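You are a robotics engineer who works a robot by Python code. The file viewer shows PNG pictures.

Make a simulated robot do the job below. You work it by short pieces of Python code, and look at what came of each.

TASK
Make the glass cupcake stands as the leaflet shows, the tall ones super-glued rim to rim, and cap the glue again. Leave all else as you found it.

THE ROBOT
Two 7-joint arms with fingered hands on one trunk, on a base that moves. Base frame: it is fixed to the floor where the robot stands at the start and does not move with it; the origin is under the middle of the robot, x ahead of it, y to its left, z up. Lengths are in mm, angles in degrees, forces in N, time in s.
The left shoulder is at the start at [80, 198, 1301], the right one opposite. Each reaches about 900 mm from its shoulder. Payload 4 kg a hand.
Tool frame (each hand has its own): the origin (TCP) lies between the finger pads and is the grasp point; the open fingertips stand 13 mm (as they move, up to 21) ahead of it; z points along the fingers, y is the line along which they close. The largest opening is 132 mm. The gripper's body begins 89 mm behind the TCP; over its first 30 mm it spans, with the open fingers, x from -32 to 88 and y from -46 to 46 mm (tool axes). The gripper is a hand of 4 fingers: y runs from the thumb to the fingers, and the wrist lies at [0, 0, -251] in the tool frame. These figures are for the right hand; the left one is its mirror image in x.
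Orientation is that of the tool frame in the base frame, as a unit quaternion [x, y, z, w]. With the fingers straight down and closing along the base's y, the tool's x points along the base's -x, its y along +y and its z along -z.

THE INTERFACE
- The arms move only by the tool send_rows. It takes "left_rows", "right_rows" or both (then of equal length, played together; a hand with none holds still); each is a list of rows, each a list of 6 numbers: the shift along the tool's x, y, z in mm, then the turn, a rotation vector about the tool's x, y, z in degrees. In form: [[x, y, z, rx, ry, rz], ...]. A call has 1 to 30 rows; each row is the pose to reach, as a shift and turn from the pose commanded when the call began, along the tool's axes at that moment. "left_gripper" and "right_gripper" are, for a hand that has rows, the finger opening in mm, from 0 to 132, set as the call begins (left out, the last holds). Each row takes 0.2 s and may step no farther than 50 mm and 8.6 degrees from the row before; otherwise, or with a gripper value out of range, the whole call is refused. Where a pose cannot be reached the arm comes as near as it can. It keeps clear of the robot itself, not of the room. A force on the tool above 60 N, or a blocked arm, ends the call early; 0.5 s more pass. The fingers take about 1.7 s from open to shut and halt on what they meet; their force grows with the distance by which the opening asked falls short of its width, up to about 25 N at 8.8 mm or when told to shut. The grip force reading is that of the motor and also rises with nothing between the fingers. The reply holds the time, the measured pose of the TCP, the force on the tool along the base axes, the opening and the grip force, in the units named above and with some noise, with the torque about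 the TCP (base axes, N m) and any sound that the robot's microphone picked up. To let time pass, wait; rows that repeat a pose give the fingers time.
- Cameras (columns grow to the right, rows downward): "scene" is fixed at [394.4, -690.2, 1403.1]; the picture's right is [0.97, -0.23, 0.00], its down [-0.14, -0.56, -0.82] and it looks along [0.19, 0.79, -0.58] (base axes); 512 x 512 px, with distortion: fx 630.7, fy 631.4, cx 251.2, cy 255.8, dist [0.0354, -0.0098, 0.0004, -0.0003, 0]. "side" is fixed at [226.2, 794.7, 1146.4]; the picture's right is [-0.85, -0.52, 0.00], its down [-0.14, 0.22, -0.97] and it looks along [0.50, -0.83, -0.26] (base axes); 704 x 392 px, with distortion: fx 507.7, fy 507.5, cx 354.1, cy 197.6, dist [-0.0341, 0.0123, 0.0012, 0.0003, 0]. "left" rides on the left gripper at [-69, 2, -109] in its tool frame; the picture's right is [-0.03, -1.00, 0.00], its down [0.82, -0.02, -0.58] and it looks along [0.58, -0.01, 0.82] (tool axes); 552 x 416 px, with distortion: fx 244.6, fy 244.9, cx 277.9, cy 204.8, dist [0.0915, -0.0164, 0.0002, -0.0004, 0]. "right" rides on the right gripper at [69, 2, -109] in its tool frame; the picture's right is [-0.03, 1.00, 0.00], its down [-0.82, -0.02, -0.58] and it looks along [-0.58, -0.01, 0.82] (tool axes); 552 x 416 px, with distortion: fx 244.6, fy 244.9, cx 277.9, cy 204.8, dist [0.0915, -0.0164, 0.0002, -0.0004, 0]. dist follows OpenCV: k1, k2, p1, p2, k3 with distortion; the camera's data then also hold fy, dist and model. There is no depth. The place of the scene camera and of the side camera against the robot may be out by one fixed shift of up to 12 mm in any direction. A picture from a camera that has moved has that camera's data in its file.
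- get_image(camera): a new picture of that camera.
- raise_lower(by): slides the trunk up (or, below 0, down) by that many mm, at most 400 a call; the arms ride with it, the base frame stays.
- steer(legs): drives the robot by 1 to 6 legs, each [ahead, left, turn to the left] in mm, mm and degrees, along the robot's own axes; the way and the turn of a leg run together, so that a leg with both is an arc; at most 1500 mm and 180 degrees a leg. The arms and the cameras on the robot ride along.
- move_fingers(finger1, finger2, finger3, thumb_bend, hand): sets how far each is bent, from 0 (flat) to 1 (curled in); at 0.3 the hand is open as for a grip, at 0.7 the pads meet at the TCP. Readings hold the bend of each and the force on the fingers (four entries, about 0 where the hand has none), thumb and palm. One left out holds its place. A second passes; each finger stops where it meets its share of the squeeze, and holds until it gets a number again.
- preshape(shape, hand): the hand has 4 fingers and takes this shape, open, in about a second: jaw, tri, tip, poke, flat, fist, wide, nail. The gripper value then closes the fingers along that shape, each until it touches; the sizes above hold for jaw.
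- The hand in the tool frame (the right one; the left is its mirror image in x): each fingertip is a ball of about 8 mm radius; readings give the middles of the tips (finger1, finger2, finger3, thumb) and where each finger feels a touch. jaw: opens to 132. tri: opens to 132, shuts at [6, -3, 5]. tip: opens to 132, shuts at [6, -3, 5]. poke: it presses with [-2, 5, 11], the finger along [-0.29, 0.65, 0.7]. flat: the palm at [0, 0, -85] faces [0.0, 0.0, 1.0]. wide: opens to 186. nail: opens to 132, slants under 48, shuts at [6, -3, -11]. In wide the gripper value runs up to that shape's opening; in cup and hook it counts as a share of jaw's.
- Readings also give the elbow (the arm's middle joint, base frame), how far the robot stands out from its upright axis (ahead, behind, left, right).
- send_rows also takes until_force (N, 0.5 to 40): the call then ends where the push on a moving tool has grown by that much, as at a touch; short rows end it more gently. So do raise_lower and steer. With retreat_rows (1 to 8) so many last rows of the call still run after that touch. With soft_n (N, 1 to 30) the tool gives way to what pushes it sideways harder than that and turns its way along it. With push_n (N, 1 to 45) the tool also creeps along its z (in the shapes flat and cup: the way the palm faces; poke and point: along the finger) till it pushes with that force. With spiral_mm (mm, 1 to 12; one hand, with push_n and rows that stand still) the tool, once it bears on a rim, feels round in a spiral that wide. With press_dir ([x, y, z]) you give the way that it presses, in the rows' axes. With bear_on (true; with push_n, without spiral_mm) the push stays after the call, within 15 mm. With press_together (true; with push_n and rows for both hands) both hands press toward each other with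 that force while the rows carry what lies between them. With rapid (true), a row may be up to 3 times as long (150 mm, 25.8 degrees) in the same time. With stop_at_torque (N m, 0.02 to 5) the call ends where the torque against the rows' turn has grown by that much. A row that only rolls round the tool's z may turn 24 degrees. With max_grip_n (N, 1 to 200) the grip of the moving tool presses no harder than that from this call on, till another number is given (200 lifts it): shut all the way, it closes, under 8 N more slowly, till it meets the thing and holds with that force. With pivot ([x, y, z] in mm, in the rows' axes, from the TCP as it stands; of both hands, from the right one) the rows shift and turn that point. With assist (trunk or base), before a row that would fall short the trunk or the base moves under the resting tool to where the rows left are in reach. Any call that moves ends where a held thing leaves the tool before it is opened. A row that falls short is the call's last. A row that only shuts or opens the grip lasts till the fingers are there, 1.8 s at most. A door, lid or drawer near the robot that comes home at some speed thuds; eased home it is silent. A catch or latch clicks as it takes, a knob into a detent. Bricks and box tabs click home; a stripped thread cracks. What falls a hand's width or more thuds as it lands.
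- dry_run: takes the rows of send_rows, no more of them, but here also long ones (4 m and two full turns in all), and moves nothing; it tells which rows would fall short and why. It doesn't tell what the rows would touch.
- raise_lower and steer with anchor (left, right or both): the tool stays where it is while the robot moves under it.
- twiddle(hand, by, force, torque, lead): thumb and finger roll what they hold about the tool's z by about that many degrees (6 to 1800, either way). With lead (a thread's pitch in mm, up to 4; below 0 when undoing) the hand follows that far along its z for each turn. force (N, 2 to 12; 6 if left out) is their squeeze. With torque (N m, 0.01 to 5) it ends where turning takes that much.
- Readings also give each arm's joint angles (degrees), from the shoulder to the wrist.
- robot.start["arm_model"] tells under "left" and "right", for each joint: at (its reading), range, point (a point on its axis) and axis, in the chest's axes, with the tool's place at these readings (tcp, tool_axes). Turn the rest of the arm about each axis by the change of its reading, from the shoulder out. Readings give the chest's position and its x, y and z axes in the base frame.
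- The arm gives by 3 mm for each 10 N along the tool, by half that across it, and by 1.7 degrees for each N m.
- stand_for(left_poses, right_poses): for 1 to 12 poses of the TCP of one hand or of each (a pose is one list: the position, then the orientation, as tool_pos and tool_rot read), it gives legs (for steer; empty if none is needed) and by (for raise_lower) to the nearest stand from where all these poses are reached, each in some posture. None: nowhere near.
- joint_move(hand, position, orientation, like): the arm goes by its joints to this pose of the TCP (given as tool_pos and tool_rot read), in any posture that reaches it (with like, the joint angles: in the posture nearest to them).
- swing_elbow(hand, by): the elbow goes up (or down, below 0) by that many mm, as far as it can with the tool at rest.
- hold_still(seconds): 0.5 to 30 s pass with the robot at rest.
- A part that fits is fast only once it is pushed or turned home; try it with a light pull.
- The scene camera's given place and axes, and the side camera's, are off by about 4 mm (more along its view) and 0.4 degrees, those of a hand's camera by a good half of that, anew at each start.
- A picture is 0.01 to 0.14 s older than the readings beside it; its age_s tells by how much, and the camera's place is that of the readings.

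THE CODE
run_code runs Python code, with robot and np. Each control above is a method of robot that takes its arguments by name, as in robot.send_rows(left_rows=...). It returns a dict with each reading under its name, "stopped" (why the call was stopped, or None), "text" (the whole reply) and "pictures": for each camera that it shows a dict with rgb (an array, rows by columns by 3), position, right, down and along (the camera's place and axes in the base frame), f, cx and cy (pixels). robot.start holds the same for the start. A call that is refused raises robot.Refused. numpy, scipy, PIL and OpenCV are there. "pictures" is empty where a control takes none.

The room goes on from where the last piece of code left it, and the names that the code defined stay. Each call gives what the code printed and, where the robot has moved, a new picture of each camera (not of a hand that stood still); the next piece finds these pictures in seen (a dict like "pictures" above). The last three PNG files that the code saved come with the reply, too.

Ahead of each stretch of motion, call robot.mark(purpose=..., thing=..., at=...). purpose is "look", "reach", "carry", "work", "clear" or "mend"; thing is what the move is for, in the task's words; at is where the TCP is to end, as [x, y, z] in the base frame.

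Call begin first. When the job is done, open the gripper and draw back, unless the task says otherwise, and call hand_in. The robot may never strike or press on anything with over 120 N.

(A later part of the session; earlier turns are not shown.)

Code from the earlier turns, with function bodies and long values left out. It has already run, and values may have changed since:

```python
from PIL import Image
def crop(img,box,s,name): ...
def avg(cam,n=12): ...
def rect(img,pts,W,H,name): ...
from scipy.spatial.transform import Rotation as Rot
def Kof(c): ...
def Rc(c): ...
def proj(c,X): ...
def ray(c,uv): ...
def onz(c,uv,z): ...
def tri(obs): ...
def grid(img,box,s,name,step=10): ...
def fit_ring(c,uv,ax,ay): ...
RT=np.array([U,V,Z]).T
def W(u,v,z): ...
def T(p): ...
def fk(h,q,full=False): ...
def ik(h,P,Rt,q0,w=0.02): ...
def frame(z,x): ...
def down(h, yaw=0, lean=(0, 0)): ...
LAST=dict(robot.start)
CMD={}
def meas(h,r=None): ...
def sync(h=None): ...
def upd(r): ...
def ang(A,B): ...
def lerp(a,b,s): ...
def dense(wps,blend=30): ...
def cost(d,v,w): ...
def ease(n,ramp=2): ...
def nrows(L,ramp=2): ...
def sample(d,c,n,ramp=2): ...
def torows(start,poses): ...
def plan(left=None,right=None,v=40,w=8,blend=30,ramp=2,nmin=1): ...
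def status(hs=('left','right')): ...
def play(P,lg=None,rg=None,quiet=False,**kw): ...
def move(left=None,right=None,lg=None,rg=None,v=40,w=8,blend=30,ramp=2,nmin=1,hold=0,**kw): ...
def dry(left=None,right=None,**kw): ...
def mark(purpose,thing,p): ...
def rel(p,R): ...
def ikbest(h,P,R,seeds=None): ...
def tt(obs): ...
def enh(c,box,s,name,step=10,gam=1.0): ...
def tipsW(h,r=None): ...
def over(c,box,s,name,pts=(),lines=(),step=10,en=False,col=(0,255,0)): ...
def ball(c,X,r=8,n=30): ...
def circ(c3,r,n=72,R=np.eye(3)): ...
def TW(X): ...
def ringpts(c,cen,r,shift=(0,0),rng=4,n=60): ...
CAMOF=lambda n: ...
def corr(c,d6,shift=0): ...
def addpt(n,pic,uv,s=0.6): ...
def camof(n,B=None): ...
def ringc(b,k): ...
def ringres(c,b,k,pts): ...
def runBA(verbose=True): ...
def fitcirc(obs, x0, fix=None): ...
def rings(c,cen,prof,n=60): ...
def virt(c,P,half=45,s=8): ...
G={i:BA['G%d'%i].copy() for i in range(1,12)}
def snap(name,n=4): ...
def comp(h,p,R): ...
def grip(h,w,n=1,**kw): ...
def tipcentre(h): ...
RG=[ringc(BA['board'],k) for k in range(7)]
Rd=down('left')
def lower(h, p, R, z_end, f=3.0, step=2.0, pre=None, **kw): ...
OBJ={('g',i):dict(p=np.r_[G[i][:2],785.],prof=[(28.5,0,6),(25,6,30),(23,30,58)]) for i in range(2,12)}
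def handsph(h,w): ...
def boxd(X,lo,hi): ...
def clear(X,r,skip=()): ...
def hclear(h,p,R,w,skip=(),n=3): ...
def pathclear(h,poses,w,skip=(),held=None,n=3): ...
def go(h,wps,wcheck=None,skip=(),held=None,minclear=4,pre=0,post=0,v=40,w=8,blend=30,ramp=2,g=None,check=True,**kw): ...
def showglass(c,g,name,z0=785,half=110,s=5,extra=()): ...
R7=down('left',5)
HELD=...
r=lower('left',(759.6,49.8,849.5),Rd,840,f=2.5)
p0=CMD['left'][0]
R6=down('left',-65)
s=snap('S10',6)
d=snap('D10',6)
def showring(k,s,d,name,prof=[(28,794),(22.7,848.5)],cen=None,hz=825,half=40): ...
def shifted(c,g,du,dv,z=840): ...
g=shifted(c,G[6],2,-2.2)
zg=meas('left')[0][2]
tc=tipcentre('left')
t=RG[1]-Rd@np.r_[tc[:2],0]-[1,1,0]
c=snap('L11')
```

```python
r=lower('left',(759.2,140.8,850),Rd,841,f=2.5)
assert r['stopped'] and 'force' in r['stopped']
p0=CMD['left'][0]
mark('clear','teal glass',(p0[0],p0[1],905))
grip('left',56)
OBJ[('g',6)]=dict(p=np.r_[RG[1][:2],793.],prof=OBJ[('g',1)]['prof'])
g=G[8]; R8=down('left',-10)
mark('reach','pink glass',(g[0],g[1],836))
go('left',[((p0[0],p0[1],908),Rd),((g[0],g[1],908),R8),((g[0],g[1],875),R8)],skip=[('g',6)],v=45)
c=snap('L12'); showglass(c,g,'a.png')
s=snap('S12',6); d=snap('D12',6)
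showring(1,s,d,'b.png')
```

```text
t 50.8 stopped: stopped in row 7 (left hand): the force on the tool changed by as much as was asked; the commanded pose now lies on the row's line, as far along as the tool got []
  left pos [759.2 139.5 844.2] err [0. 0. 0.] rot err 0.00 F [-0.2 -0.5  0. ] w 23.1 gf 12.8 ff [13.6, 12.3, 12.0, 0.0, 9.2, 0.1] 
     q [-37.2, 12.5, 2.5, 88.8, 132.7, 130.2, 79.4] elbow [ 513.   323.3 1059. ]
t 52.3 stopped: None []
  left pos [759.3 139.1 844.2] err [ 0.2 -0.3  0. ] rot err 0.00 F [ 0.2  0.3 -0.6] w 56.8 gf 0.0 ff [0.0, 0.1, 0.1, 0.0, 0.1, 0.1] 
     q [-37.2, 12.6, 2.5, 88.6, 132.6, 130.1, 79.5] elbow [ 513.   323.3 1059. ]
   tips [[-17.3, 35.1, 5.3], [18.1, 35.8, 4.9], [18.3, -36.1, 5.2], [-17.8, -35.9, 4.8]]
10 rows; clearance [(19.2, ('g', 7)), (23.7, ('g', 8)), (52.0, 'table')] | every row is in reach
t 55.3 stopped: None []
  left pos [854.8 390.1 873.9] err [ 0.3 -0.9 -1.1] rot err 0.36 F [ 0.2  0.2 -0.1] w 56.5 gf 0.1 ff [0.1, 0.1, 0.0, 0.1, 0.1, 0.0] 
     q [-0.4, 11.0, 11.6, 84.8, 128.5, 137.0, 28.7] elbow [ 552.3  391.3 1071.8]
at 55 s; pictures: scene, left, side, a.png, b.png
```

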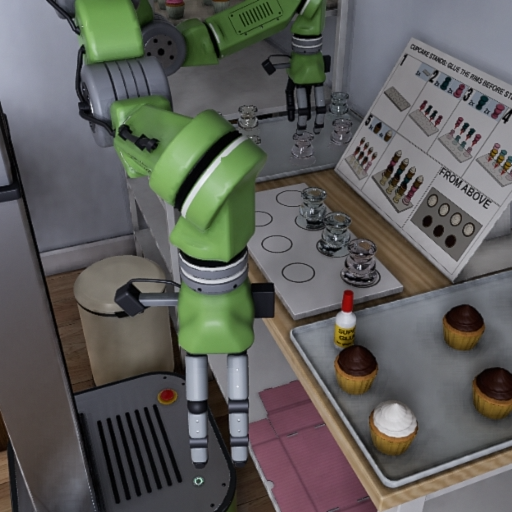

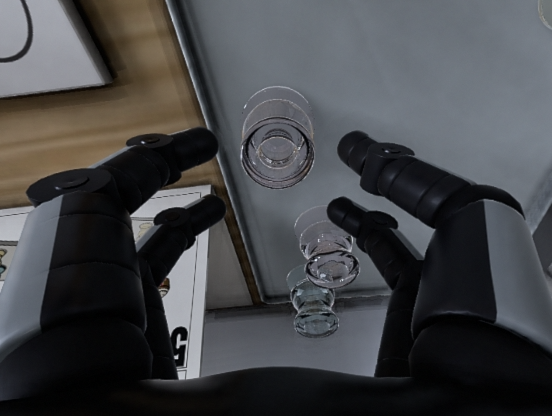

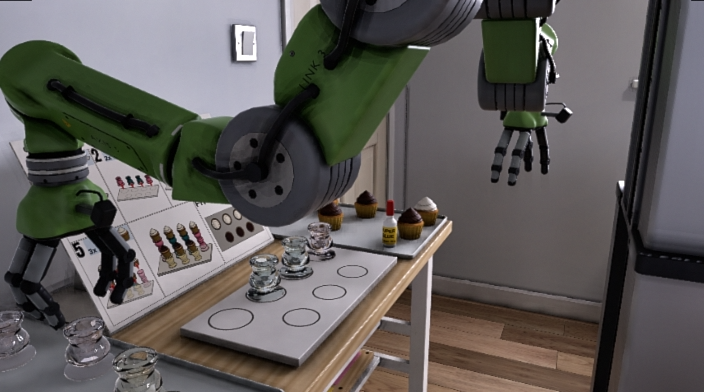

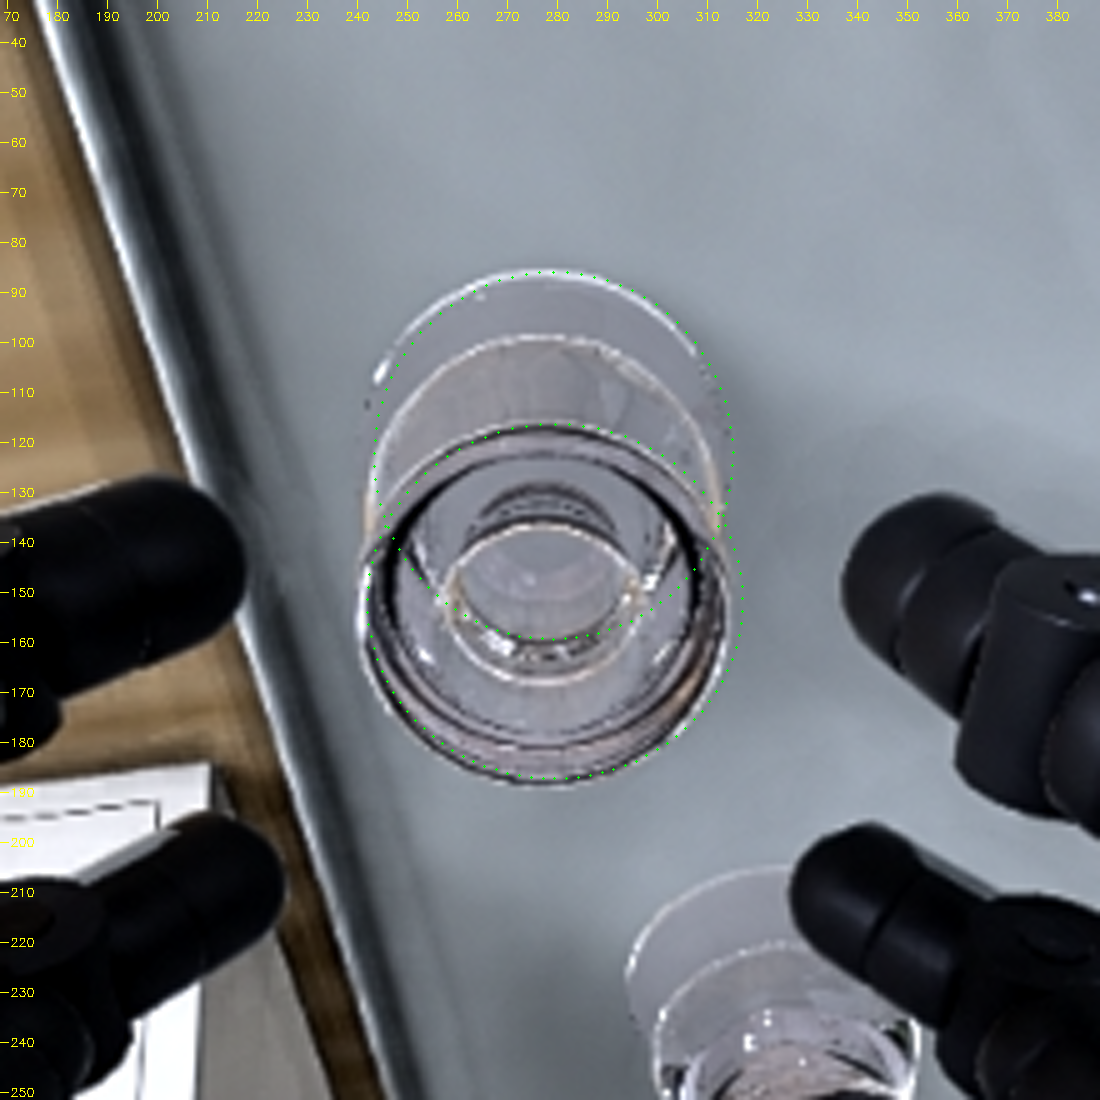

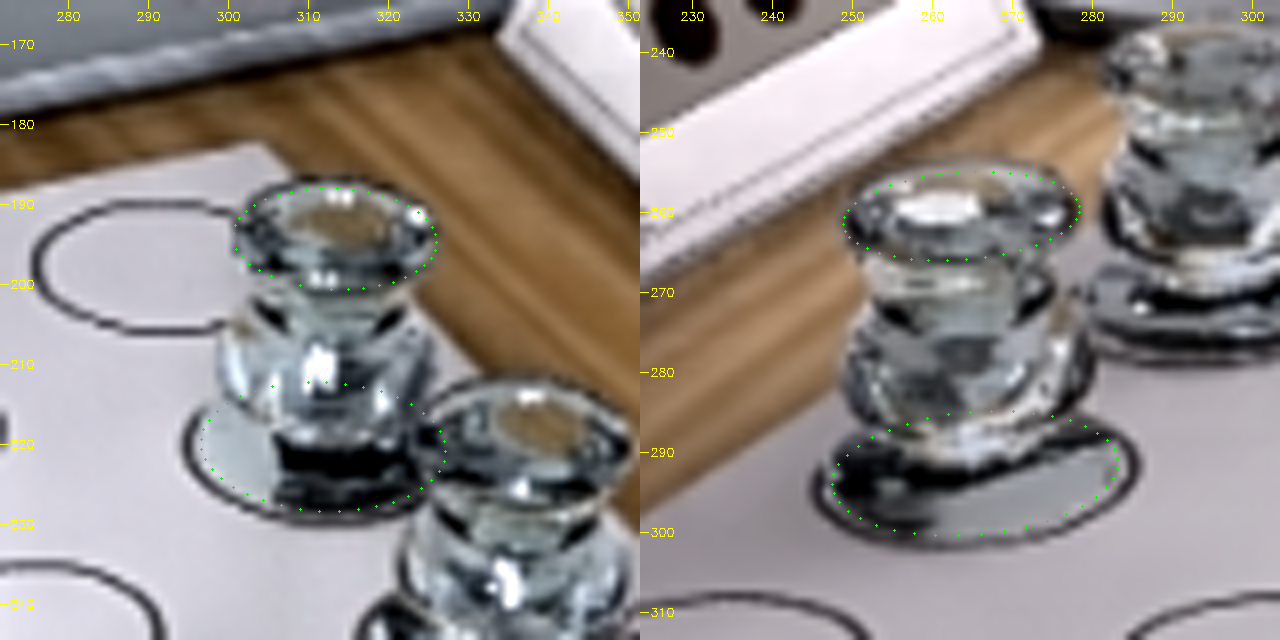

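```python
g=shifted(c,G[8],-1.7,0.3); print(g)
go('left',[comp('left',(g[0],g[1],835.5),R8)],skip=[('g',8)],v=20,quiet=True)
grip('left',8,max_grip_n=13); print(LAST['left_touch'])
zg=meas('left')[0][2]; tc=tipcentre('left'); print(tc,zg)
del OBJ[('g',8)]
t=RG[0]-Rd@np.r_[tc[:2],0]-[0.5,0.5,0]; t[2]=zg+9
mark('carry','pink glass',t)
go('left',[((g[0],g[1],885),R8),((t[0],t[1]+5,885),Rd),comp('left',(t[0],t[1],t[2]+8),Rd)],held=HELD,v=35,skip=['table'],minclear=2)
print(LAST['left_fingertips'],tipcentre('left'))
c=snap('L13'); over(c,(200,70,350,240),6,'a.png',lines=[proj(c,TW(circ(RG[k],31))) for k in (0,)],en=True)
```

```text
[854.5 389.9 840. ]
4 rows; clearance [(26.7, 'table'), (51.0, 'leaflet'), (51.3, ('g', 9))] | every row is in reach
t 57.8 stopped: None []
  left pos [854.3 390.6 834.7] err [ 0.1 -0.2 -1.9] rot err 0.36 F [-0.1 -0.6  1.1] w 24.0 gf 9.2 ff [7.1, 7.0, 6.1, 0.0, 6.0, 0.0] 
     q [-0.4, 12.4, 6.9, 81.7, 135.6, 126.1, 35.4] elbow [ 545.9  392.  1063.6]
   tips [[-17.8, 16.1, 3.5], [18.5, 17.0, 4.3], [17.6, -16.4, 3.3], [-18.0, -15.9, 4.5]]
[[-14.3, 14.6, 7.0], [15.2, 16.4, 2.9], [13.6, -12.5, 8.5], [-16.4, -15.4, -5.1]]
[ 0.4  0.4 24.3] 834.7
9 rows; clearance [(29.8, ('g', 6)), (55.1, 'leaflet'), (55.2, ('g', 9))] | every row is in reach
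t 60.2 stopped: None []
  left pos [758.1 229.8 854.8] err [-1.  -1.8  1.2] rot err 0.21 F [-0.   0.5 -1.6] w 22.9 gf 12.7 ff [13.3, 11.4, 10.4, 0.0, 8.7, 0.1] 
     q [-26.1, 1.8, 8.9, 96.7, 127.8, 137.1, 64.1] elbow [ 486.1  362.1 1051.7]
[[-17.8, 16.1, 3.5], [18.8, 16.8, 3.9], [18.1, -15.7, 3.4], [-19.3, -14.8, 3.8]] [ 0.3  0.4 24.4]
at 60 s; pictures: scene, left, side, a.png
```

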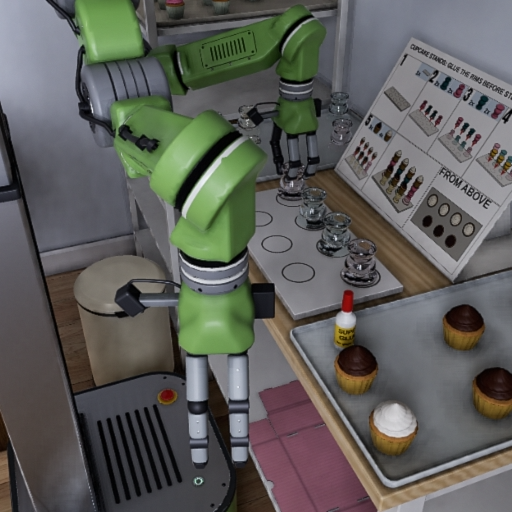

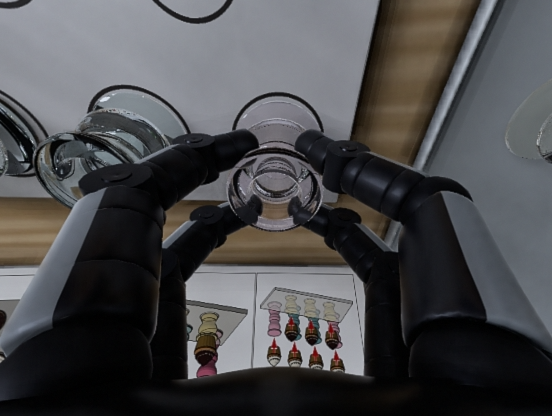

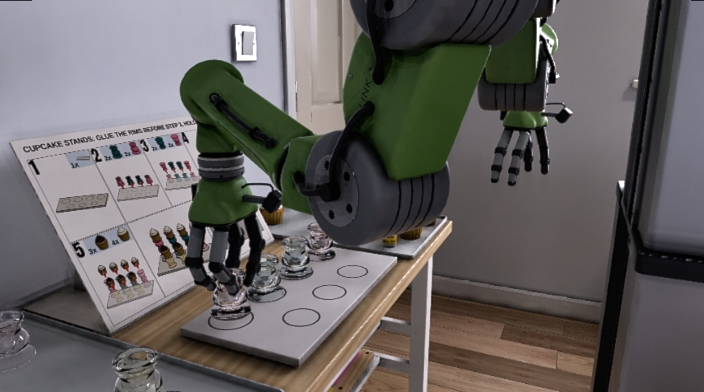

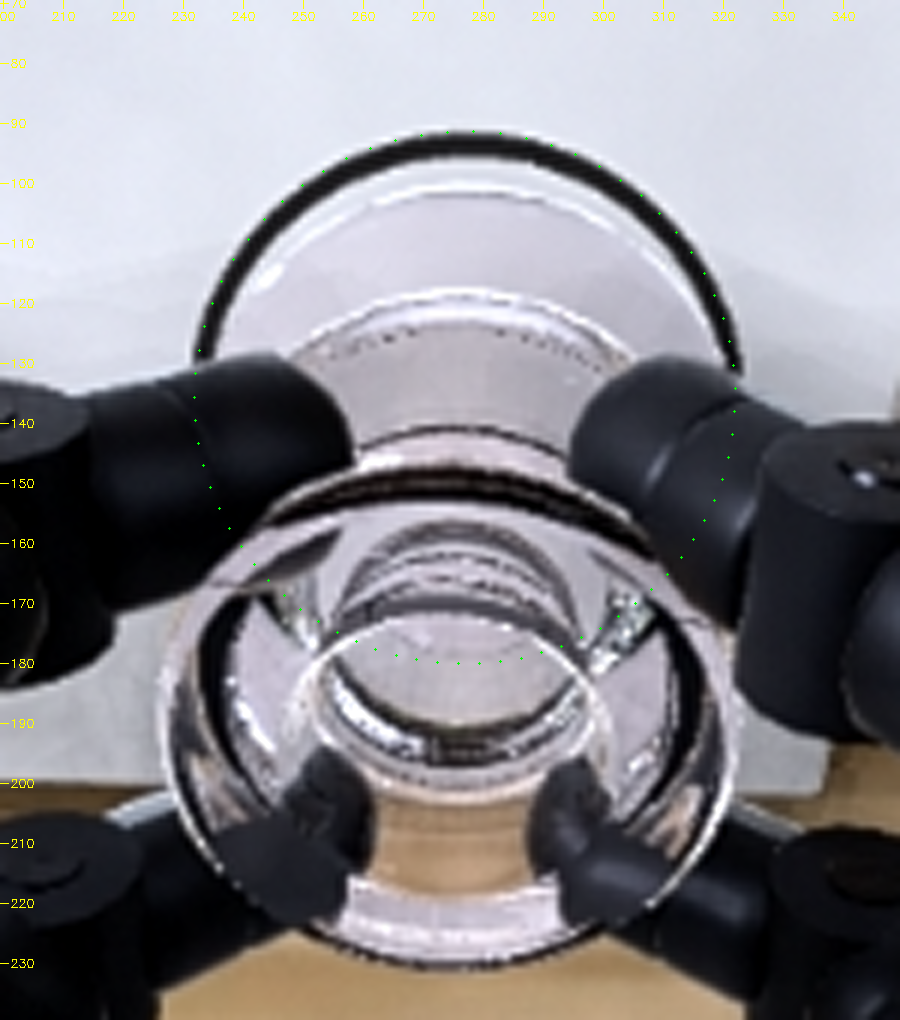

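```python
r=lower('left',(758.8,231,849),Rd,840,f=2.5)
assert r['stopped'] and 'force' in r['stopped']
p0=CMD['left'][0]
mark('clear','pink glass',(p0[0],p0[1],905))
grip('left',56)
OBJ[('g',8)]=dict(p=np.r_[RG[0][:2],793.],prof=OBJ[('g',1)]['prof'])
def chest():
    return T(LAST['chest position']), RT.T@np.array(LAST['chest axes']).T
def IK(h,p,R,q0=None,dz=0,w=0.02):
    c,A=chest(); c=c+[0,0,dz]
    return ik(h,A.T@(np.array(p,float)-c),A.T@R,np.array(q0 if q0 is not None else LAST[h+'_joint angles'],float),w)
def track(h,poses,q0=None,dz=0,show=4):
    q=np.array(q0 if q0 is not None else LAST[h+'_joint angles'],float); Q=[];E=[]
    for p,R in poses:
        q,e,a=IK(h,p,R,q,dz,w=0.05); Q.append(q);E.append((e,a))
    Q=np.array(Q);E=np.array(E)
    print(h,'max err',E.max(0),'max step',np.abs(np.diff(Q,axis=0)).max(0))
    for i in np.linspace(0,len(Q)-1,show).astype(int): print('    ',Q[i])
    return Q
def route(wps,v=40,w=8,blend=30):
    d=dense(wps,blend); c=cost(d,v,w); return sample(d,c,nrows(c[-1]))
print(chest())
def side(h,a=0,pitch=0):
    # hand level, pointing across toward the other arm; a: turned toward +u ; camera on the robot's side
    s=-1 if h=='left' else 1
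    R=Rot.from_rotvec([np.radians(s*(90-pitch)),0,0]).as_matrix()@down(h)
    return Rot.from_rotvec([0,0,np.radians(-s*a)]).as_matrix()@R
for zc in (1000,1060):
  for uc in (680,760):
    print('---',uc,zc)
    track('left',route([((900,420,930),down('left')),((uc,215,zc),side('left'))]),q0=[0,10,12,85,128,137,30],show=3)
    track('right',route([((800,60,930),down('right')),((uc,175,zc),side('right'))]),q0=[-8,10,12,85,128,137,30],show=3)
```

```text
t 61.8 stopped: stopped in row 6 (left hand): the force on the tool changed by as much as was asked; the commanded pose now lies on the row's line, as far along as the tool got []
  left pos [759.3 232.7 845.1] err [0. 0. 0.] rot err 0.00 F [-0.5  0.3 -0.5] w 22.9 gf 13.3 ff [13.6, 11.8, 10.8, 0.0, 8.9, 0.0] 
     q [-25.9, 2.2, 7.7, 95.9, 130.0, 134.1, 65.9] elbow [ 484.7  364.3 1049.4]
t 62.7 stopped: None []
  left pos [759.4 232.6 845.6] err [ 0.1 -0.1  0.5] rot err 0.00 F [0.7 0.2 0.3] w 57.5 gf 0.2 ff [0.0, 0.0, 0.0, 0.0, 0.0, 0.0] 
     q [-25.9, 2.2, 7.7, 95.9, 129.9, 134.2, 65.9] elbow [ 484.7  364.3 1049.4]
   tips [[-17.9, 36.8, 5.0], [17.9, 36.8, 5.2], [17.8, -36.3, 5.3], [-18.2, -36.1, 5.1]]
(array([ 344.7,  193.3, 1375.4]), array([[ 1., -0.,  0.],
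       [ 0.,  1., -0.],
       [-0.,  0.,  1.]]))
--- 680 1000
left max err [112.8  11.2] max step [ 5.2 24.2 44.1 34.1 10.3  4.9 16.6]
     [  3.8  17.9  17.   77.7 122.3 148.3  26.6]
     [ 15.4   1.4  15.2  96.3 159.7 159.4  26.4]
     [ 33.  -40.8  95.    2.  164.  164.  -28.4]
right max err [113.3  11. ] max step [ 6.5 27.  52.4 42.8 11.   8.1 17.7]
     [ -8.2  -6.7  33.7  90.3 112.7 159.4  29.7]
     [ 10.5  -0.3  -0.9 117.7 164.  155.2  36.7]
     [ 33.7 -41.2  95.    2.  164.  164.  -28.7]
--- 760 1000
left max err [84.2 35.7] max step [ 2.   7.5 17.   9.3  9.4  7.7  5. ]
     [  3.7  18.4  16.6  77.4 122.7 147.9  26.9]
     [ 13.9  12.9   5.2  93.7 164.  153.9  31.2]
     [ 11.6  24.5 -26.  102.1 164.  164.   14.6]
right max err [81.5 36. ] max step [ 3.4 14.5 29.3 15.  11.2  7.6  6.7]
     [ -8.1  -6.2  33.3  90.1 112.8 159.3  29.7]
     [  9.4  11.4 -10.2 115.2 164.  154.4  37.8]
     [ 12.   23.6 -26.  104.2 164.  164.   15.8]
--- 680 1060
left max err [134.4  15.8] max step [ 3.7 16.8 30.4 32.   8.5  6.7 16.1]
     [  3.8  17.7  17.5  77.6 121.9 148.8  26.2]
     [ 15.4  -7.1  35.   86.9 156.3 163.9  23.8]
     [ 28.5 -35.3  95.    2.  164.  164.  -23.6]
right max err [135.7  17.1] max step [ 6.4 21.6 39.6 36.3 11.1  4.4 17.6]
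     [ -8.2  -7.1  34.7  89.8 112.4 159.7  29.4]
     [ 10.5 -12.9  26.1 105.7 161.  159.6  34.9]
     [ 29.3 -35.7  95.    2.  164.  164.  -23.9]
--- 760 1060
left max err [106.4  25.4] max step [ 3.7 22.1 44.7 41.6 10.7  5.4 17.1]
     [  3.7  18.3  17.   77.3 122.3 148.4  26.5]
     [ 13.9   7.9  18.2  89.3 158.7 161.4  27.6]
     [ 20.4 -21.   95.    2.  164.  164.  -10.2]
right max err [107.2  25.3] max step [ 5.1 18.7 39.1 45.3 12.   7.6 19.4]
     [ -8.1  -6.6  34.3  89.6 112.5 159.6  29.5]
     [  9.4  -3.4  20.9 101.1 163.6 156.4  38.2]
     [ 20.9 -21.2  95.    2.  164.  164.  -10.4]
at 63 s; pictures: scene, left, side
```

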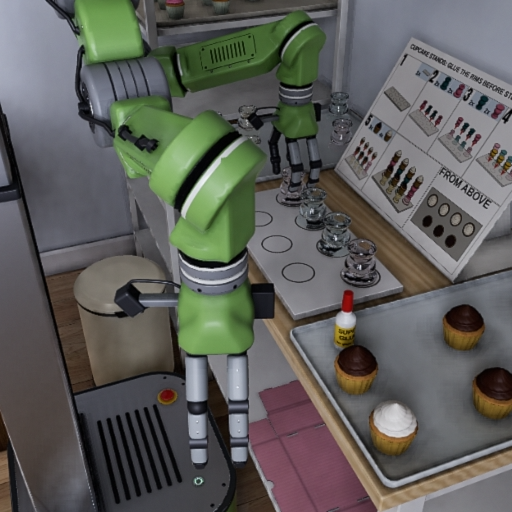

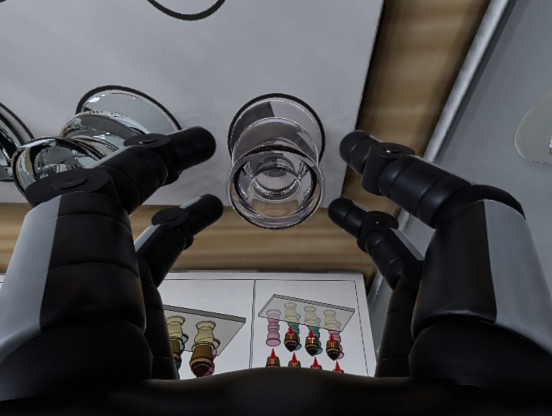

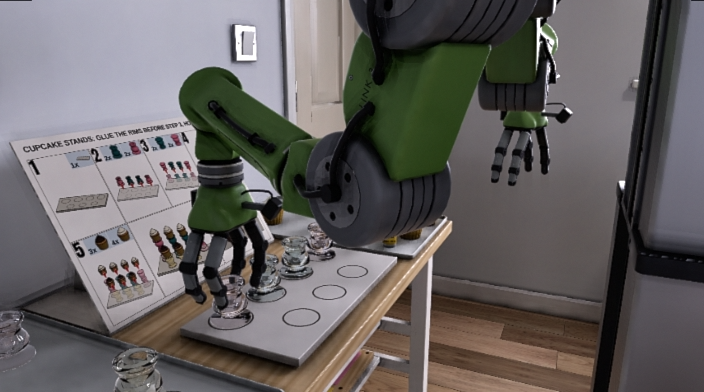

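```python
for zc in (980,1040):
  for uc in (700,780):
    print('---',uc,zc)
    track('left',route([((900,420,930),down('left')),((uc,215,zc),side('left'))]),q0=[0,10,12,85,50,-137,-30],show=3)
    track('right',route([((800,60,930),down('right')),((uc,175,zc),side('right'))]),q0=[-8,10,12,85,50,-137,-30],show=3)
```

```text
--- 700 980
left max err [0. 0.] max step [ 2.1  4.9  4.6  1.  10.1  2.9  4.4]
     [   3.8   17.9   17.1   77.5   62.9 -147.9  -32.9]
     [  15.    -5.4   31.3   81.9  109.3 -149.4  -26.2]
     [  14.7  -18.9   21.1   81.2  137.  -132.6  -48. ]
right max err [0.1 0. ] max step [3.5 2.4 2.3 2.7 6.4 2.6 3.7]
     [  -8.2   -9.1   38.4   86.8   69.4 -155.7  -13.6]
     [  10.2  -19.6   37.7   90.7  103.5 -142.3  -27.5]
     [  15.2  -21.4   25.5   78.6  136.6 -132.3  -48.9]
--- 780 980
left max err [0. 0.] max step [2.  3.  3.2 1.7 9.2 3.2 4.4]
     [   3.7   18.5   16.6   77.2   62.5 -147.5  -33.2]
     [  13.6    4.5   25.1   77.   105.4 -145.1  -29.7]
     [  11.5   -1.8   14.4   70.6  133.8 -127.2  -51.7]
right max err [0.1 0. ] max step [3.4 1.4 2.6 3.6 6.1 3.  4.2]
     [  -8.1   -8.5   38.    86.6   69.4 -155.6  -13.7]
     [   9.2  -11.    34.8   84.4  101.6 -140.1  -28.8]
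     [  12.    -5.    20.6   66.8  133.4 -126.9  -52.7]
--- 700 1040
left max err [0. 0.] max step [ 2.1  5.6  6.8  1.5 11.2  4.2  4.4]
     [   3.8   17.8   17.5   77.4   63.3 -148.4  -32.5]
     [  15.    -9.4   42.    78.2  114.5 -154.4  -19.6]
     [  14.7  -27.1   34.6   84.7  139.5 -132.8  -38.9]
right max err [0.1 0. ] max step [3.5 3.  2.6 1.2 7.5 2.6 3.5]
     [  -8.2   -9.5   39.3   86.4   69.7 -156.   -13.4]
     [  10.2  -22.9   46.3   88.8  108.4 -147.2  -20.9]
     [  15.2  -28.7   36.9   83.5  139.1 -132.5  -39.6]
--- 780 1040
left max err [0. 0.] max step [ 2.   3.6  5.   1.  10.4  4.3  4.1]
     [   3.7   18.4   17.1   77.1   62.9 -148.   -32.8]
     [  13.6    1.5   34.    74.5  110.8 -150.4  -22.6]
     [  11.5   -8.9   26.3   75.5  135.9 -127.3  -41.7]
right max err [0.1 0. ] max step [3.4 1.5 2.1 2.1 7.2 3.1 3.8]
     [  -8.1   -8.9   38.9   86.1   69.6 -155.9  -13.5]
     [   9.2  -13.7   42.7   82.8  106.3 -145.   -22.3]
     [  11.9  -11.7   31.6   72.2  135.5 -127.1  -42.8]
at 63 s; pictures: none, as the robot has not moved
```

```python
qm=[0,30,10,50,45,-120,-40]
for i in (9,11,10,3,5,2,4):
    res=[]
    for lu in (0,4,8,12,16,20):
        for lv in (0,4,8):
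            best=None
            for yaw in (-90,-60,-30,0,30):
                cl=hclear('left',(*G[i][:2],835),down('left',yaw,(lu,lv)),56,skip=[('g',i),'table'],n=2)
                if best is None or cl[0][0]-abs(yaw)*0.03>best[1][0][0]-abs(best[0])*0.03: best=(yaw,cl)
            if best[1][0][0]<15: continue
            e=[IK('left',(*G[i][:2],835),down('left',best[0],(lu,lv)),qm,dz,w=0.003)[1] for dz in (0,-60)]
            res.append((round(float(np.hypot(lu,lv)),1),lu,lv,best,np.round(e,1)))
    res.sort(key=lambda x:x[0]); print('G',i)
    a=[x for x in res if x[4][0]<0.5][:2]; b=[x for x in res if x[4][1]<0.5][:2]
    for x in a: print('   now ',x)
    for x in b: print('   low ',x)
```

```text
G 9
   now  (0.0, 0, 0, (0, [(30.4, ('g', 11)), (37.4, 'leaflet')]), array([0., 0.]))
   now  (4.0, 0, 4, (0, [(30.2, ('g', 11)), (34.5, 'leaflet')]), array([0., 0.]))
   low  (0.0, 0, 0, (0, [(30.4, ('g', 11)), (37.4, 'leaflet')]), array([0., 0.]))
   low  (4.0, 0, 4, (0, [(30.2, ('g', 11)), (34.5, 'leaflet')]), array([0., 0.]))
G 11
   now  (12.0, 12, 0, (0, [(17.5, 'wall'), (18.1, 'leaflet')]), array([0., 0.]))
   now  (12.6, 12, 4, (0, [(15.1, 'leaflet'), (17.4, 'wall')]), array([0., 0.]))
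   low  (12.0, 12, 0, (0, [(17.5, 'wall'), (18.1, 'leaflet')]), array([0., 0.]))
   low  (12.6, 12, 4, (0, [(15.1, 'leaflet'), (17.4, 'wall')]), array([0., 0.]))
G 10
   low  (20.4, 20, 4, (-90, [(16.5, 'wall'), (18.0, 'rack')]), array([9.2, 0. ]))
   low  (21.5, 20, 8, (-90, [(16.3, 'wall'), (23.1, 'rack')]), array([3.7, 0. ]))
G 3
   now  (4.0, 0, 4, (0, [(21.0, 'rack'), (40.7, ('g', 2))]), array([0., 0.]))
   now  (5.7, 4, 4, (0, [(20.8, 'rack'), (39.5, ('g', 2))]), array([0., 0.]))
   low  (4.0, 0, 4, (0, [(21.0, 'rack'), (40.7, ('g', 2))]), array([0., 0.]))
   low  (5.7, 4, 4, (0, [(20.8, 'rack'), (39.5, ('g', 2))]), array([0., 0.]))
G 5
   now  (4.0, 0, 4, (0, [(18.7, 'rack'), (46.0, ('g', 3))]), array([0., 0.]))
   now  (5.7, 4, 4, (0, [(18.4, 'rack'), (46.1, ('g', 3))]), array([0., 0.]))
   low  (4.0, 0, 4, (0, [(18.7, 'rack'), (46.0, ('g', 3))]), array([0., 0.]))
   low  (5.7, 4, 4, (0, [(18.4, 'rack'), (46.1, ('g', 3))]), array([0., 0.]))
G 2
   now  (0.0, 0, 0, (-30, [(45.5, ('g', 3)), (57.4, ('g', 4))]), array([0., 0.]))
   now  (4.0, 0, 4, (-30, [(46.5, ('g', 3)), (57.6, ('g', 4))]), array([0., 0.]))
   low  (0.0, 0, 0, (-30, [(45.5, ('g', 3)), (57.4, ('g', 4))]), array([0., 0.]))
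   low  (4.0, 0, 4, (-30, [(46.5, ('g', 3)), (57.6, ('g', 4))]), array([0., 0.]))
G 4
   now  (0.0, 0, 0, (-30, [(57.4, ('g', 2)), (83.2, ('g', 3))]), array([0., 0.]))
   now  (4.0, 0, 4, (-30, [(56.8, ('g', 2)), (84.2, ('g', 3))]), array([0., 0.]))
   low  (0.0, 0, 0, (-30, [(57.4, ('g', 2)), (83.2, ('g', 3))]), array([0., 0.]))
   low  (4.0, 0, 4, (-30, [(56.8, ('g', 2)), (84.2, ('g', 3))]), array([0., 0.]))
at 63 s; pictures: none, as the robot has not moved
```

```python
def FK(h,q):
    c,A=chest(); p,R=fk(h,q); return c+A@p,A@R
def jpath(h,q0,q1,n=25,w=60,held=None):
    ps=[FK(h,np.array(q0)+(np.array(q1)-np.array(q0))*s) for s in np.linspace(0,1,n)]
    X=np.array([p for p,R in ps]); d=X[-1]-X[0]; t=np.clip((X-X[0])@d/(d@d),0,1)
    dev=np.linalg.norm(X-X[0]-t[:,None]*d,axis=1).max()
    print(h,'dev %.0f'%dev,'box',X.min(0),X.max(0),pathclear(h,ps,w,held=held)); return ps
qRs,e,a=IK('right',(740,110,1000),side('right'),[12,-12,25,72,135,-130,-50]); print(qRs,e,a)
jpath('right',LAST['right_joint angles'],qRs)
for p,R in [((640,-120,1000),down('right',10,(35,0))),((700,-80,1020),down('right',0,(45,0))),((720,-60,1030),down('right',0,(55,0))),((700,-150,1030),down('right',0,(55,-20)))]:
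    q,e,a=IK('right',p,R,[20,-20,50,80,130,100,20]); print(q,e,a); jpath('right',q,qRs)
qLs,e,a=IK('left',(740,215,1000),side('left'),[12,-12,25,72,135,-130,-50]); print(qLs,e,a)
for p,R in [((880,400,930),down('left',0,(0,0))),((860,380,980),down('left',0,(30,0))),((860,380,1000),down('left',0,(45,0))),((850,350,1020),down('left',0,(55,0)))]:
    q,e,a=IK('left',p,R,[0,10,12,85,128,120,30]); print(q,e,a); jpath('left',q,qLs,held=HELD)
```

```text
[  24.   -12.9   28.7   69.6  149.9 -150.1  -33. ] 0.008507910538558896 0.001119254060902355
right dev 420 box [ 416.2 -540.1  923.4] [ 888.2  110.  1176.2] [(72.4, ('glue', 0)), (86.3, ('g', 7)), (94.8, ('g', 6))]
[ 58.2 -36.6  12.8 147.  164.  127.3 -11.6] 2.013128741659542 0.7358503677615095
right dev 317 box [ 640.6 -361.1  988.2] [ 850.7  110.  1226.5] [(72.4, ('glue', 0)), (86.3, ('g', 7)), (94.8, ('g', 6))]
[ 27.2 -39.8  15.8 147.  164.  101.2  36.6] 13.106154146970916 4.133890526477468
right dev 268 box [ 709.3 -223.7 1000. ] [ 862.3  110.  1240.4] [(72.4, ('glue', 0)), (86.3, ('g', 7)), (94.8, ('g', 6))]
[  9.1 -48.5  12.5 147.  164.   67.8  64.9] 21.05401261210192 5.1470553877757
right dev 219 box [ 726.5 -106.8 1000. ] [ 846.   114.9 1219.6] [(72.4, ('glue', 0)), (86.3, ('g', 7)), (94.8, ('g', 6))]
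[ 24.9 -46.7   7.5 147.  164.   58.6  52.1] 17.82442764408764 4.236314644226179
right dev 219 box [ 709.1 -183.3 1000. ] [ 829.8  111.2 1211.1] [(71.5, ('glue', 0)), (86.3, ('g', 7)), (94.8, ('g', 6))]
[  12.9  -15.2   26.4   75.   135.9 -129.6  -47.1] 0.0008080303561827456 8.489074524732213e-05
[  0.7  12.4  22.9  77.6 119.3 148.6  28.3] 0.006029169167133344 0.0009013034363171334
left dev 272 box [740.  215.  924.4] [1065.6  568.3 1140.5] [(-25.2, 'wall'), (11.3, 'rack'), (39.2, ('g', 9))]
[ -2.5  -6.9  16.4 116.1 139.3 117.7  52.2] 0.0037589982444416014 0.0010841864981823682
left dev 251 box [740.  214.6 980. ] [ 999.3  493.6 1197.4] [(41.3, 'wall'), (86.3, ('g', 8)), (87.0, 'leaflet')]
[ -2.9 -15.1  12.  125.6 150.5  92.7  64.6] 0.006679016414408525 0.002075416052832412
left dev 222 box [ 740.   213.6 1000. ] [ 964.9  457.8 1204.6] [(75.5, 'wall'), (86.3, ('g', 8)), (93.4, ('g', 4))]
[-11.  -20.8   9.1 130.9 148.8  76.7  78.7] 0.009387639207448369 0.002750508351162011
left dev 194 box [ 740.   210.3 1000. ] [ 938.3  394.  1200.1] [(86.3, ('g', 8)), (93.4, ('g', 4)), (95.0, 'leaflet')]
at 63 s; pictures: none, as the robot has not moved
```

```python
def dryp(h,poses):
    r=robot.dry_run(**{h+'_rows':torows(CMD[h],poses)}); return r['text'].split('\n')[0]
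HR=((740,110,1000),side('right')); DR=((800,50,930),down('right'))
def sub(wps,n,blend=60):
    d=dense(wps,blend); c=cost(d,40,8); return sample(d,c,n,0)
back=sub([HR,DR],4)+sub([DR,HR],4)
ps=jpath('right',LAST['right_joint angles'],qRs,n=21)[1:]
print('jointlinear',dryp('right',ps+back))
def aim(h,az,el,roll=0):
    # hand points to azimuth az (deg from +u toward +v), el below level; camera underneath at roll 0
    R=Rot.from_euler('z',az,degrees=True).as_matrix()@down(h,0,(90-el,0))
    return R@Rot.from_euler('z',roll,degrees=True).as_matrix()
for el in (40,25,10,0):
    wps=[CMD['right'],((640,-330,1000),aim('right',-70,45)),((850,-130,1030),aim('right',-15,el)),((830,40,1020),aim('right',40,el*0.6,0)),HR]
    print(el,dryp('right',sub(wps,20)+back))
```

```text
right dev 420 box [ 416.5 -541.4  923.1] [ 887.6  110.  1175.4] [(72.4, ('glue', 0)), (86.3, ('g', 7)), (94.8, ('g', 6))]
jointlinear right hand would fall short: row 13 (row 13: joint 5 at its end (1 is at the shoulder); short by 74.0 mm and 333.0 degrees; another posture of the arm reaches the last pose; with assist the robot looks for a place from which the rows are in reach)
40 right hand would fall short: row 10, 11, 12, 13, 14, 15, 16, 17, 18, 19, 20, 21, 22, 27, 28 (row 10: joint 5 at its end (1 is at the shoulder); short by 25.0 mm and 8.0 degrees; another posture of the arm reaches the last pose; with assist the robot looks for a place from which the rows are in reach)
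25 right hand would fall short: row 9, 10, 11, 12, 13, 14, 15, 16, 17, 18, 19, 20, 21, 22, 27, 28 (row 9: joint 5 at its end (1 is at the shoulder); short by 21.0 mm and 6.0 degrees; another posture of the arm reaches the last pose; with assist the robot looks for a place from which the rows are in reach)
10 right hand would fall short: row 6, 7, 8, 9, 10, 11, 12, 13, 14, 15, 16, 17, 18, 19, 20, 21, 22, 27, 28 (row 6: the arm would meet the robot's body; short by 9.0 mm and 2.0 degrees; another posture of the arm reaches the last pose; with assist the robot looks for a place from which the rows are in reach)
0 right hand would fall short: row 6, 7, 8, 9, 10, 11, 12, 13, 14, 15, 16, 17, 18, 19, 20, 21, 22, 23, 27, 28 (row 6: the arm would meet the robot's body; short by 39.0 mm and 9.0 degrees; another posture of the arm reaches the last pose; with assist the robot looks for a place from which the rows are in reach)
at 63 s; pictures: scene, side
```

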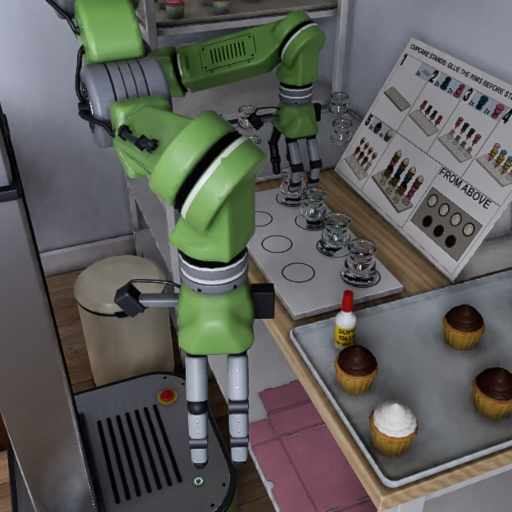

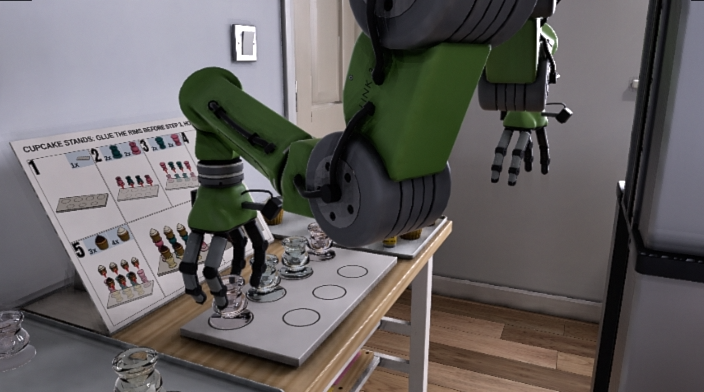

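```python
from scipy.interpolate import CubicSpline, PchipInterpolator
def jroute(h,qs,start,end,v=45,w=8.2,ts=None):
    qs=np.array(qs,float); ts=np.linspace(0,1,len(qs)) if ts is None else ts
    cs=PchipInterpolator(ts,qs); S=np.linspace(0,1,200); d=[FK(h,cs(s)) for s in S]
    # blend out the model's small offsets at both ends
    e0=(start[0]-d[0][0],Rot.from_matrix(start[1]@d[0][1].T).as_rotvec()); e1=(np.array(end[0])-d[-1][0],Rot.from_matrix(end[1]@d[-1][1].T).as_rotvec())
    d=[(p+e0[0]*(1-s)+e1[0]*s,Rot.from_rotvec(e0[1]*(1-s)+e1[1]*s).as_matrix()@R) for (p,R),s in zip(d,S)]
    c=cost(d,v,w); return sample(d,c,nrows(c[-1]))
def thin(ps,n=30):
    return [ps[i] for i in np.unique(np.linspace(0,len(ps)-1,min(len(ps),n)).round().astype(int))]
HR=((740,130,1000),side('right'))
qRs,e,a=IK('right',*HR,[12,-12,25,72,135,-130,-50]); print(qRs)
q0=LAST['right_joint angles']; out=[]
for j1 in (15,30):
  for arm in ([-45,10,100],[-40,15,110],[-35,25,100],[-45,30,75]):
    for j5 in (110,135,155):
        qm_=[j1,*arm,j5,0,-20]
        ps=jroute('right',[q0,qm_,qRs],CMD['right'],HR)
        X=np.array([p for p,R in ps]); Ln=np.linalg.norm(np.diff(X,axis=0),axis=1).sum()
        print(qm_,len(ps),int(Ln),X.max(0),pathclear('right',ps,80,n=1),dryp('right',thin(ps))[:150])
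```

```text
[  20.9  -13.8   27.7   72.   144.8 -143.2  -38.1]
[15, -45, 10, 100, 110, 0, -20] 45 808 [ 751.1  163.3 1000. ] [(-31.4, ('c', 'C1'))] right hand would fall short: row 8, 9, 10, 11, 12, 13, 14, 15, 16, 17, 18, 19, 20, 21, 22, 23, 24, 25, 26, 27, 28, 29, 30 (row 8: the arm would meet t
[15, -45, 10, 100, 135, 0, -20] 43 798 [ 767.4  152.6 1017.5] [(-28.9, ('c', 'C1'))] right hand would fall short: row 8, 9, 10, 11, 12, 13, 14, 15, 16, 17, 18, 19, 20, 21, 22, 23, 24, 25, 26, 27, 28, 29, 30 (row 8: the arm would meet t
[15, -45, 10, 100, 155, 0, -20] 43 858 [ 772.5  145.6 1052.4] [(-28.4, 'table')] right hand would fall short: row 7, 8, 9, 10, 11, 12, 13, 14, 15, 16, 17, 18, 19, 20, 21, 22, 23, 24, 25, 26, 27, 28, 29, 30 (row 7: the arm would mee
[15, -40, 15, 110, 110, 0, -20] 43 866 [ 832.9  154.6 1030.1] [(38.3, ('c', 'W1'))] right hand would fall short: row 12, 13, 14, 15, 16, 17, 18, 19, 20, 21, 22, 23, 24, 25, 26, 27, 28, 29, 30 (row 12: the arm would meet the robot's bo
[15, -40, 15, 110, 135, 0, -20] 41 904 [ 830.7  147.1 1099.4] [(-5.3, ('c', 'C1'))] right hand would fall short: row 11, 12, 13, 14, 15, 16, 17, 18, 19, 20, 21, 22, 23, 24, 25, 26, 27, 28, 29, 30 (row 11: the arm would meet the robot'
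[15, -40, 15, 110, 155, 0, -20] 41 961 [ 826.5  141.4 1142.3] [(-19.6, ('c', 'C1'))] right hand would fall short: row 11, 12, 13, 14, 15, 16, 17, 18, 19, 20, 21, 22, 23, 24, 25, 26, 27, 28, 29, 30 (row 11: the arm would meet the robot'
[15, -35, 25, 100, 110, 0, -20] 42 987 [ 893.8  146.1 1074. ] [(42.6, ('c', 'W1'))] right hand would fall short: row 18, 19, 20, 21, 22, 23, 24, 25, 26, 27, 28, 29, 30 (row 18: joint 5 at its end (1 is at the shoulder); short by 11.0 
[15, -35, 25, 100, 135, 0, -20] 41 1027 [ 888.3  140.5 1141.2] [(10.3, ('c', 'W1'))] right hand would fall short: row 19 (row 19: the arm can't take that pose from this posture; short by 60.0 mm and 343.0 degrees; another posture of th
[15, -35, 25, 100, 155, 0, -20] 41 1079 [ 883.2  137.2 1183.4] [(-18.6, ('c', 'C1'))] right hand would fall short: row 19 (row 19: joint 5 at its end (1 is at the shoulder); short by 55.0 mm and 343.0 degrees; another posture of the arm
[15, -45, 30, 75, 110, 0, -20] 45 885 [ 788.6  154.8 1000. ] [(-29.9, 'table')] right hand would fall short: row 13, 14, 15, 16, 17, 18, 19, 20, 21, 22, 23, 24, 25, 26, 27, 28, 29, 30 (row 13: the arm would meet the robot's body; 
[15, -45, 30, 75, 135, 0, -20] 44 883 [ 809.2  145.7 1021.2] [(-29.3, 'table')] right hand would fall short: row 13, 14, 15, 16, 17, 18, 19, 20, 21, 22, 23, 24, 25, 26, 27, 28, 29, 30 (row 13: the arm would meet the robot's body; 
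[15, -45, 30, 75, 155, 0, -20] 43 934 [ 816.7  140.4 1052.4] [(-30.1, 'table')] right hand would fall short: row 12, 13, 14, 15, 16, 17, 18, 19, 20, 21, 22, 23, 24, 25, 26, 27, 28, 29, 30 (row 12: the arm would meet the robot's bo
[30, -45, 10, 100, 110, 0, -20] 44 810 [ 762.6  144.6 1000. ] [(-19.1, ('c', 'C1'))] right hand would fall short: row 9, 10, 11, 12, 13, 14, 15, 16, 17, 18, 19, 20, 21, 22, 23, 24, 25, 26, 27, 28, 29, 30 (row 9: the arm would meet the 
[30, -45, 10, 100, 135, 0, -20] 43 805 [ 774.6  139.1 1017.5] [(-26.0, ('c', 'C1'))] right hand would fall short: row 9, 10, 11, 12, 13, 14, 15, 16, 17, 18, 19, 20, 21, 22, 23, 24, 25, 26, 27, 28, 29, 30 (row 9: the arm would meet the 
[30, -45, 10, 100, 155, 0, -20] 42 860 [ 774.9  136.2 1052.6] [(-26.1, 'table')] right hand would fall short: row 8, 9, 10, 11, 12, 13, 14, 15, 16, 17, 18, 19, 20, 21, 22, 23, 24, 25, 26, 27, 28, 29, 30 (row 8: the arm would meet t
[30, -40, 15, 110, 110, 0, -20] 42 878 [ 830.4  137.3 1030.2] [(55.1, ('glue', 0))] right hand would fall short: row 11, 12, 13, 14, 15, 16, 17, 18, 19, 20, 21, 22, 23, 24, 25, 26, 27, 28, 29, 30 (row 11: the arm would meet the robot'
[30, -40, 15, 110, 135, 0, -20] 41 900 [ 823.5  134.9 1099.6] [(11.1, ('c', 'W1'))] right hand would fall short: row 10, 11, 12, 13, 14, 15, 16, 17, 18, 19, 20, 21, 22, 23, 24, 25, 26, 27, 28, 29, 30 (row 10: the arm would meet the ro
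[30, -40, 15, 110, 155, 0, -20] 40 945 [ 812.1  133.1 1142.1] [(-11.9, ('c', 'C1'))] right hand would fall short: row 9, 10, 11, 12, 13, 14, 15, 16, 17, 18, 19, 20, 21, 22, 23, 24, 25, 26, 27, 28, 29, 30 (row 9: the arm would meet the 
[30, -35, 25, 100, 110, 0, -20] 42 1009 [ 885.5  132.1 1073.9] [(67.8, ('glue', 0))] right hand would fall short: row 18, 19, 20, 21, 22, 23, 24, 25, 26, 27, 28, 29, 30 (row 18: joint 5 at its end (1 is at the shoulder); short by 11.0 
[30, -35, 25, 100, 135, 0, -20] 41 1027 [ 873.   131.4 1141.5] [(10.1, ('c', 'W1'))] right hand would fall short: row 19 (row 19: joint 5 at its end (1 is at the shoulder); short by 64.0 mm and 339.0 degrees; another posture of the arm
[30, -35, 25, 100, 155, 0, -20] 40 1065 [ 859.2  130.7 1183. ] [(-8.7, ('c', 'W1'))] right hand would fall short: row 19 (row 19: joint 5 at its end (1 is at the shoulder); short by 30.0 mm and 348.0 degrees; another posture of the arm
[30, -45, 30, 75, 110, 0, -20] 45 892 [ 799.6  137.4 1000. ] [(-30.6, ('c', 'C1'))] right hand would fall short: row 11, 12, 13, 14, 15, 16, 17, 18, 19, 20, 21, 22, 23, 24, 25, 26, 27, 28, 29, 30 (row 11: the arm would meet the robot'
[30, -45, 30, 75, 135, 0, -20] 43 895 [ 814.9  134.4 1021.3] [(-28.9, 'table')] right hand would fall short: row 10, 11, 12, 13, 14, 15, 16, 17, 18, 19, 20, 21, 22, 23, 24, 25, 26, 27, 28, 29, 30 (row 10: the arm would meet the ro
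[30, -45, 30, 75, 155, 0, -20] 42 939 [ 817.1  132.7 1052.5] [(-29.1, 'table')] right hand would fall short: row 10, 11, 12, 13, 14, 15, 16, 17, 18, 19, 20, 21, 22, 23, 24, 25, 26, 27, 28, 29, 30 (row 10: the arm would meet the ro
at 63 s; pictures: scene, side
```

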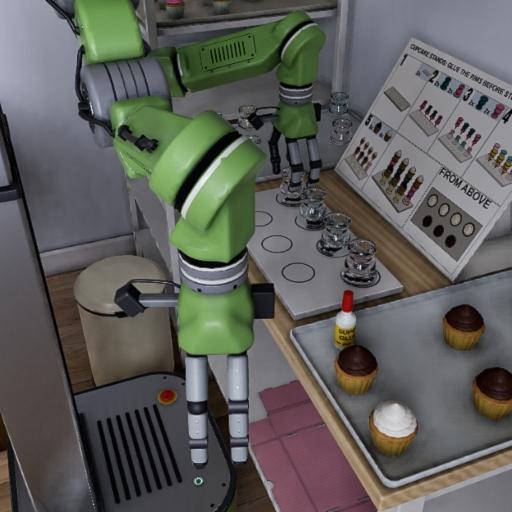

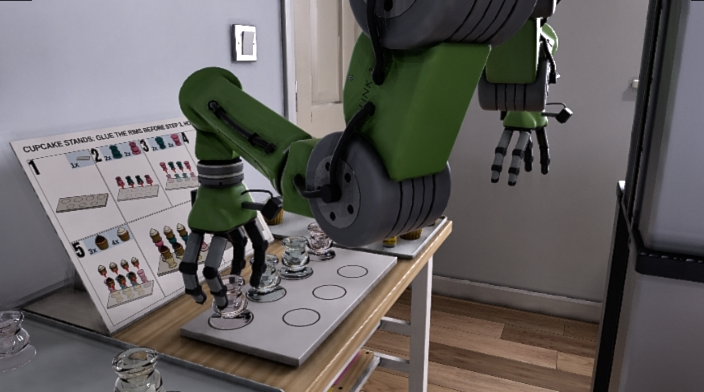

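```python
def lean(h,yaw,az,tilt): return down(h,yaw,(tilt*np.cos(np.radians(az)),tilt*np.sin(np.radians(az))))
for i in (10,11):
  for tilt in (10,13,16,20):
    res=[]
    for az in (-15,0,15,30,45):
        for yaw in (-90,-75,-60,-45,-30,-15,0,15,30,45,60,75,90):
            cl=hclear('left',(*G[i][:2],835),lean('left',yaw,az,tilt),54,skip=[('g',i),'table',('g',9)],n=3)
            res.append((cl[0][0],az,yaw,cl))
    res.sort(key=lambda x:-x[0])
    for x in res[:2]:
        print(i,tilt,x[1:],[round(IK('left',(*G[i][:2],835),lean('left',x[2],x[1],tilt),qm,dz,w=0.003)[1],1) for dz in (0,-50,-100)])
c=camof('L8'); over(c,(150,215,420,380),4,'a.png',lines=rings(c,G[10],[(28,786),(22.7,840.5)],60)+[proj(c,TW([[1098,v,z] for v in range(400,660,5)])) for z in (783,)]+[proj(c,TW([[u,628,z] for z in range(785,900,3)])) for u in (1045,1090)],en=True)
c=camof('L12'); over(c,(150,185,420,380),4,'b.png',lines=rings(c,G[9],[(28,786),(22.7,840.5)],60)+rings(c,G[11],[(28,786),(22.7,840.5)],60)+[proj(c,TW([[1098,v,z] for v in range(300,660,5)])) for z in (783,)],en=True)
```

```text
10 10 (45, 30, [(12.8, 'rack'), (17.8, 'wall'), (79.7, ('g', 11))]) [np.float64(13.2), np.float64(0.0), np.float64(0.0)]
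10 10 (30, 30, [(12.7, 'rack'), (18.8, 'wall'), (81.7, ('g', 11))]) [np.float64(10.6), np.float64(0.0), np.float64(0.0)]
10 13 (15, -90, [(13.8, 'wall'), (14.6, 'rack'), (117.4, ('g', 11))]) [np.float64(10.1), np.float64(0.0), np.float64(0.0)]
10 13 (30, 45, [(13.7, 'wall'), (19.9, 'rack'), (85.0, ('g', 11))]) [np.float64(3.8), np.float64(0.0), np.float64(0.0)]
10 16 (15, -90, [(15.4, 'wall'), (16.5, 'rack'), (117.1, ('g', 11))]) [np.float64(8.0), np.float64(0.0), np.float64(0.0)]
10 16 (15, 45, [(15.2, 'wall'), (17.8, 'rack'), (87.5, ('g', 11))]) [np.float64(0.0), np.float64(0.0), np.float64(0.0)]
10 20 (15, -90, [(16.9, 'wall'), (19.5, 'rack'), (116.6, ('g', 11))]) [np.float64(7.2), np.float64(0.0), np.float64(0.0)]
10 20 (15, 45, [(16.7, 'wall'), (21.6, 'rack'), (86.6, ('g', 11))]) [np.float64(0.0), np.float64(0.0), np.float64(0.0)]
11 10 (0, -15, [(13.8, 'wall'), (15.5, 'leaflet'), (85.2, ('g', 10))]) [np.float64(0.0), np.float64(0.0), np.float64(0.0)]
11 10 (0, 15, [(13.8, 'wall'), (15.5, 'leaflet'), (85.9, ('g', 10))]) [np.float64(0.0), np.float64(0.0), np.float64(0.0)]
11 13 (-15, 0, [(18.9, 'wall'), (21.0, 'leaflet'), (85.1, ('g', 10))]) [np.float64(0.0), np.float64(0.0), np.float64(0.0)]
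11 13 (0, 0, [(18.5, 'leaflet'), (20.1, 'wall'), (88.2, ('g', 10))]) [np.float64(0.0), np.float64(0.0), np.float64(0.0)]
11 16 (-15, 0, [(21.5, 'leaflet'), (26.4, 'wall'), (84.4, ('g', 10))]) [np.float64(0.0), np.float64(0.0), np.float64(0.0)]
11 16 (-15, -15, [(18.8, 'leaflet'), (20.1, 'wall'), (81.0, ('g', 10))]) [np.float64(0.0), np.float64(0.0), np.float64(0.0)]
11 20 (-15, 0, [(22.3, 'leaflet'), (28.3, 'wall'), (83.5, ('g', 10))]) [np.float64(0.0), np.float64(0.0), np.float64(0.0)]
11 20 (-15, -15, [(19.6, 'leaflet'), (20.4, 'wall'), (79.9, ('g', 10))]) [np.float64(0.0), np.float64(0.0), np.float64(0.0)]
at 63 s; pictures: a.png, b.png
```

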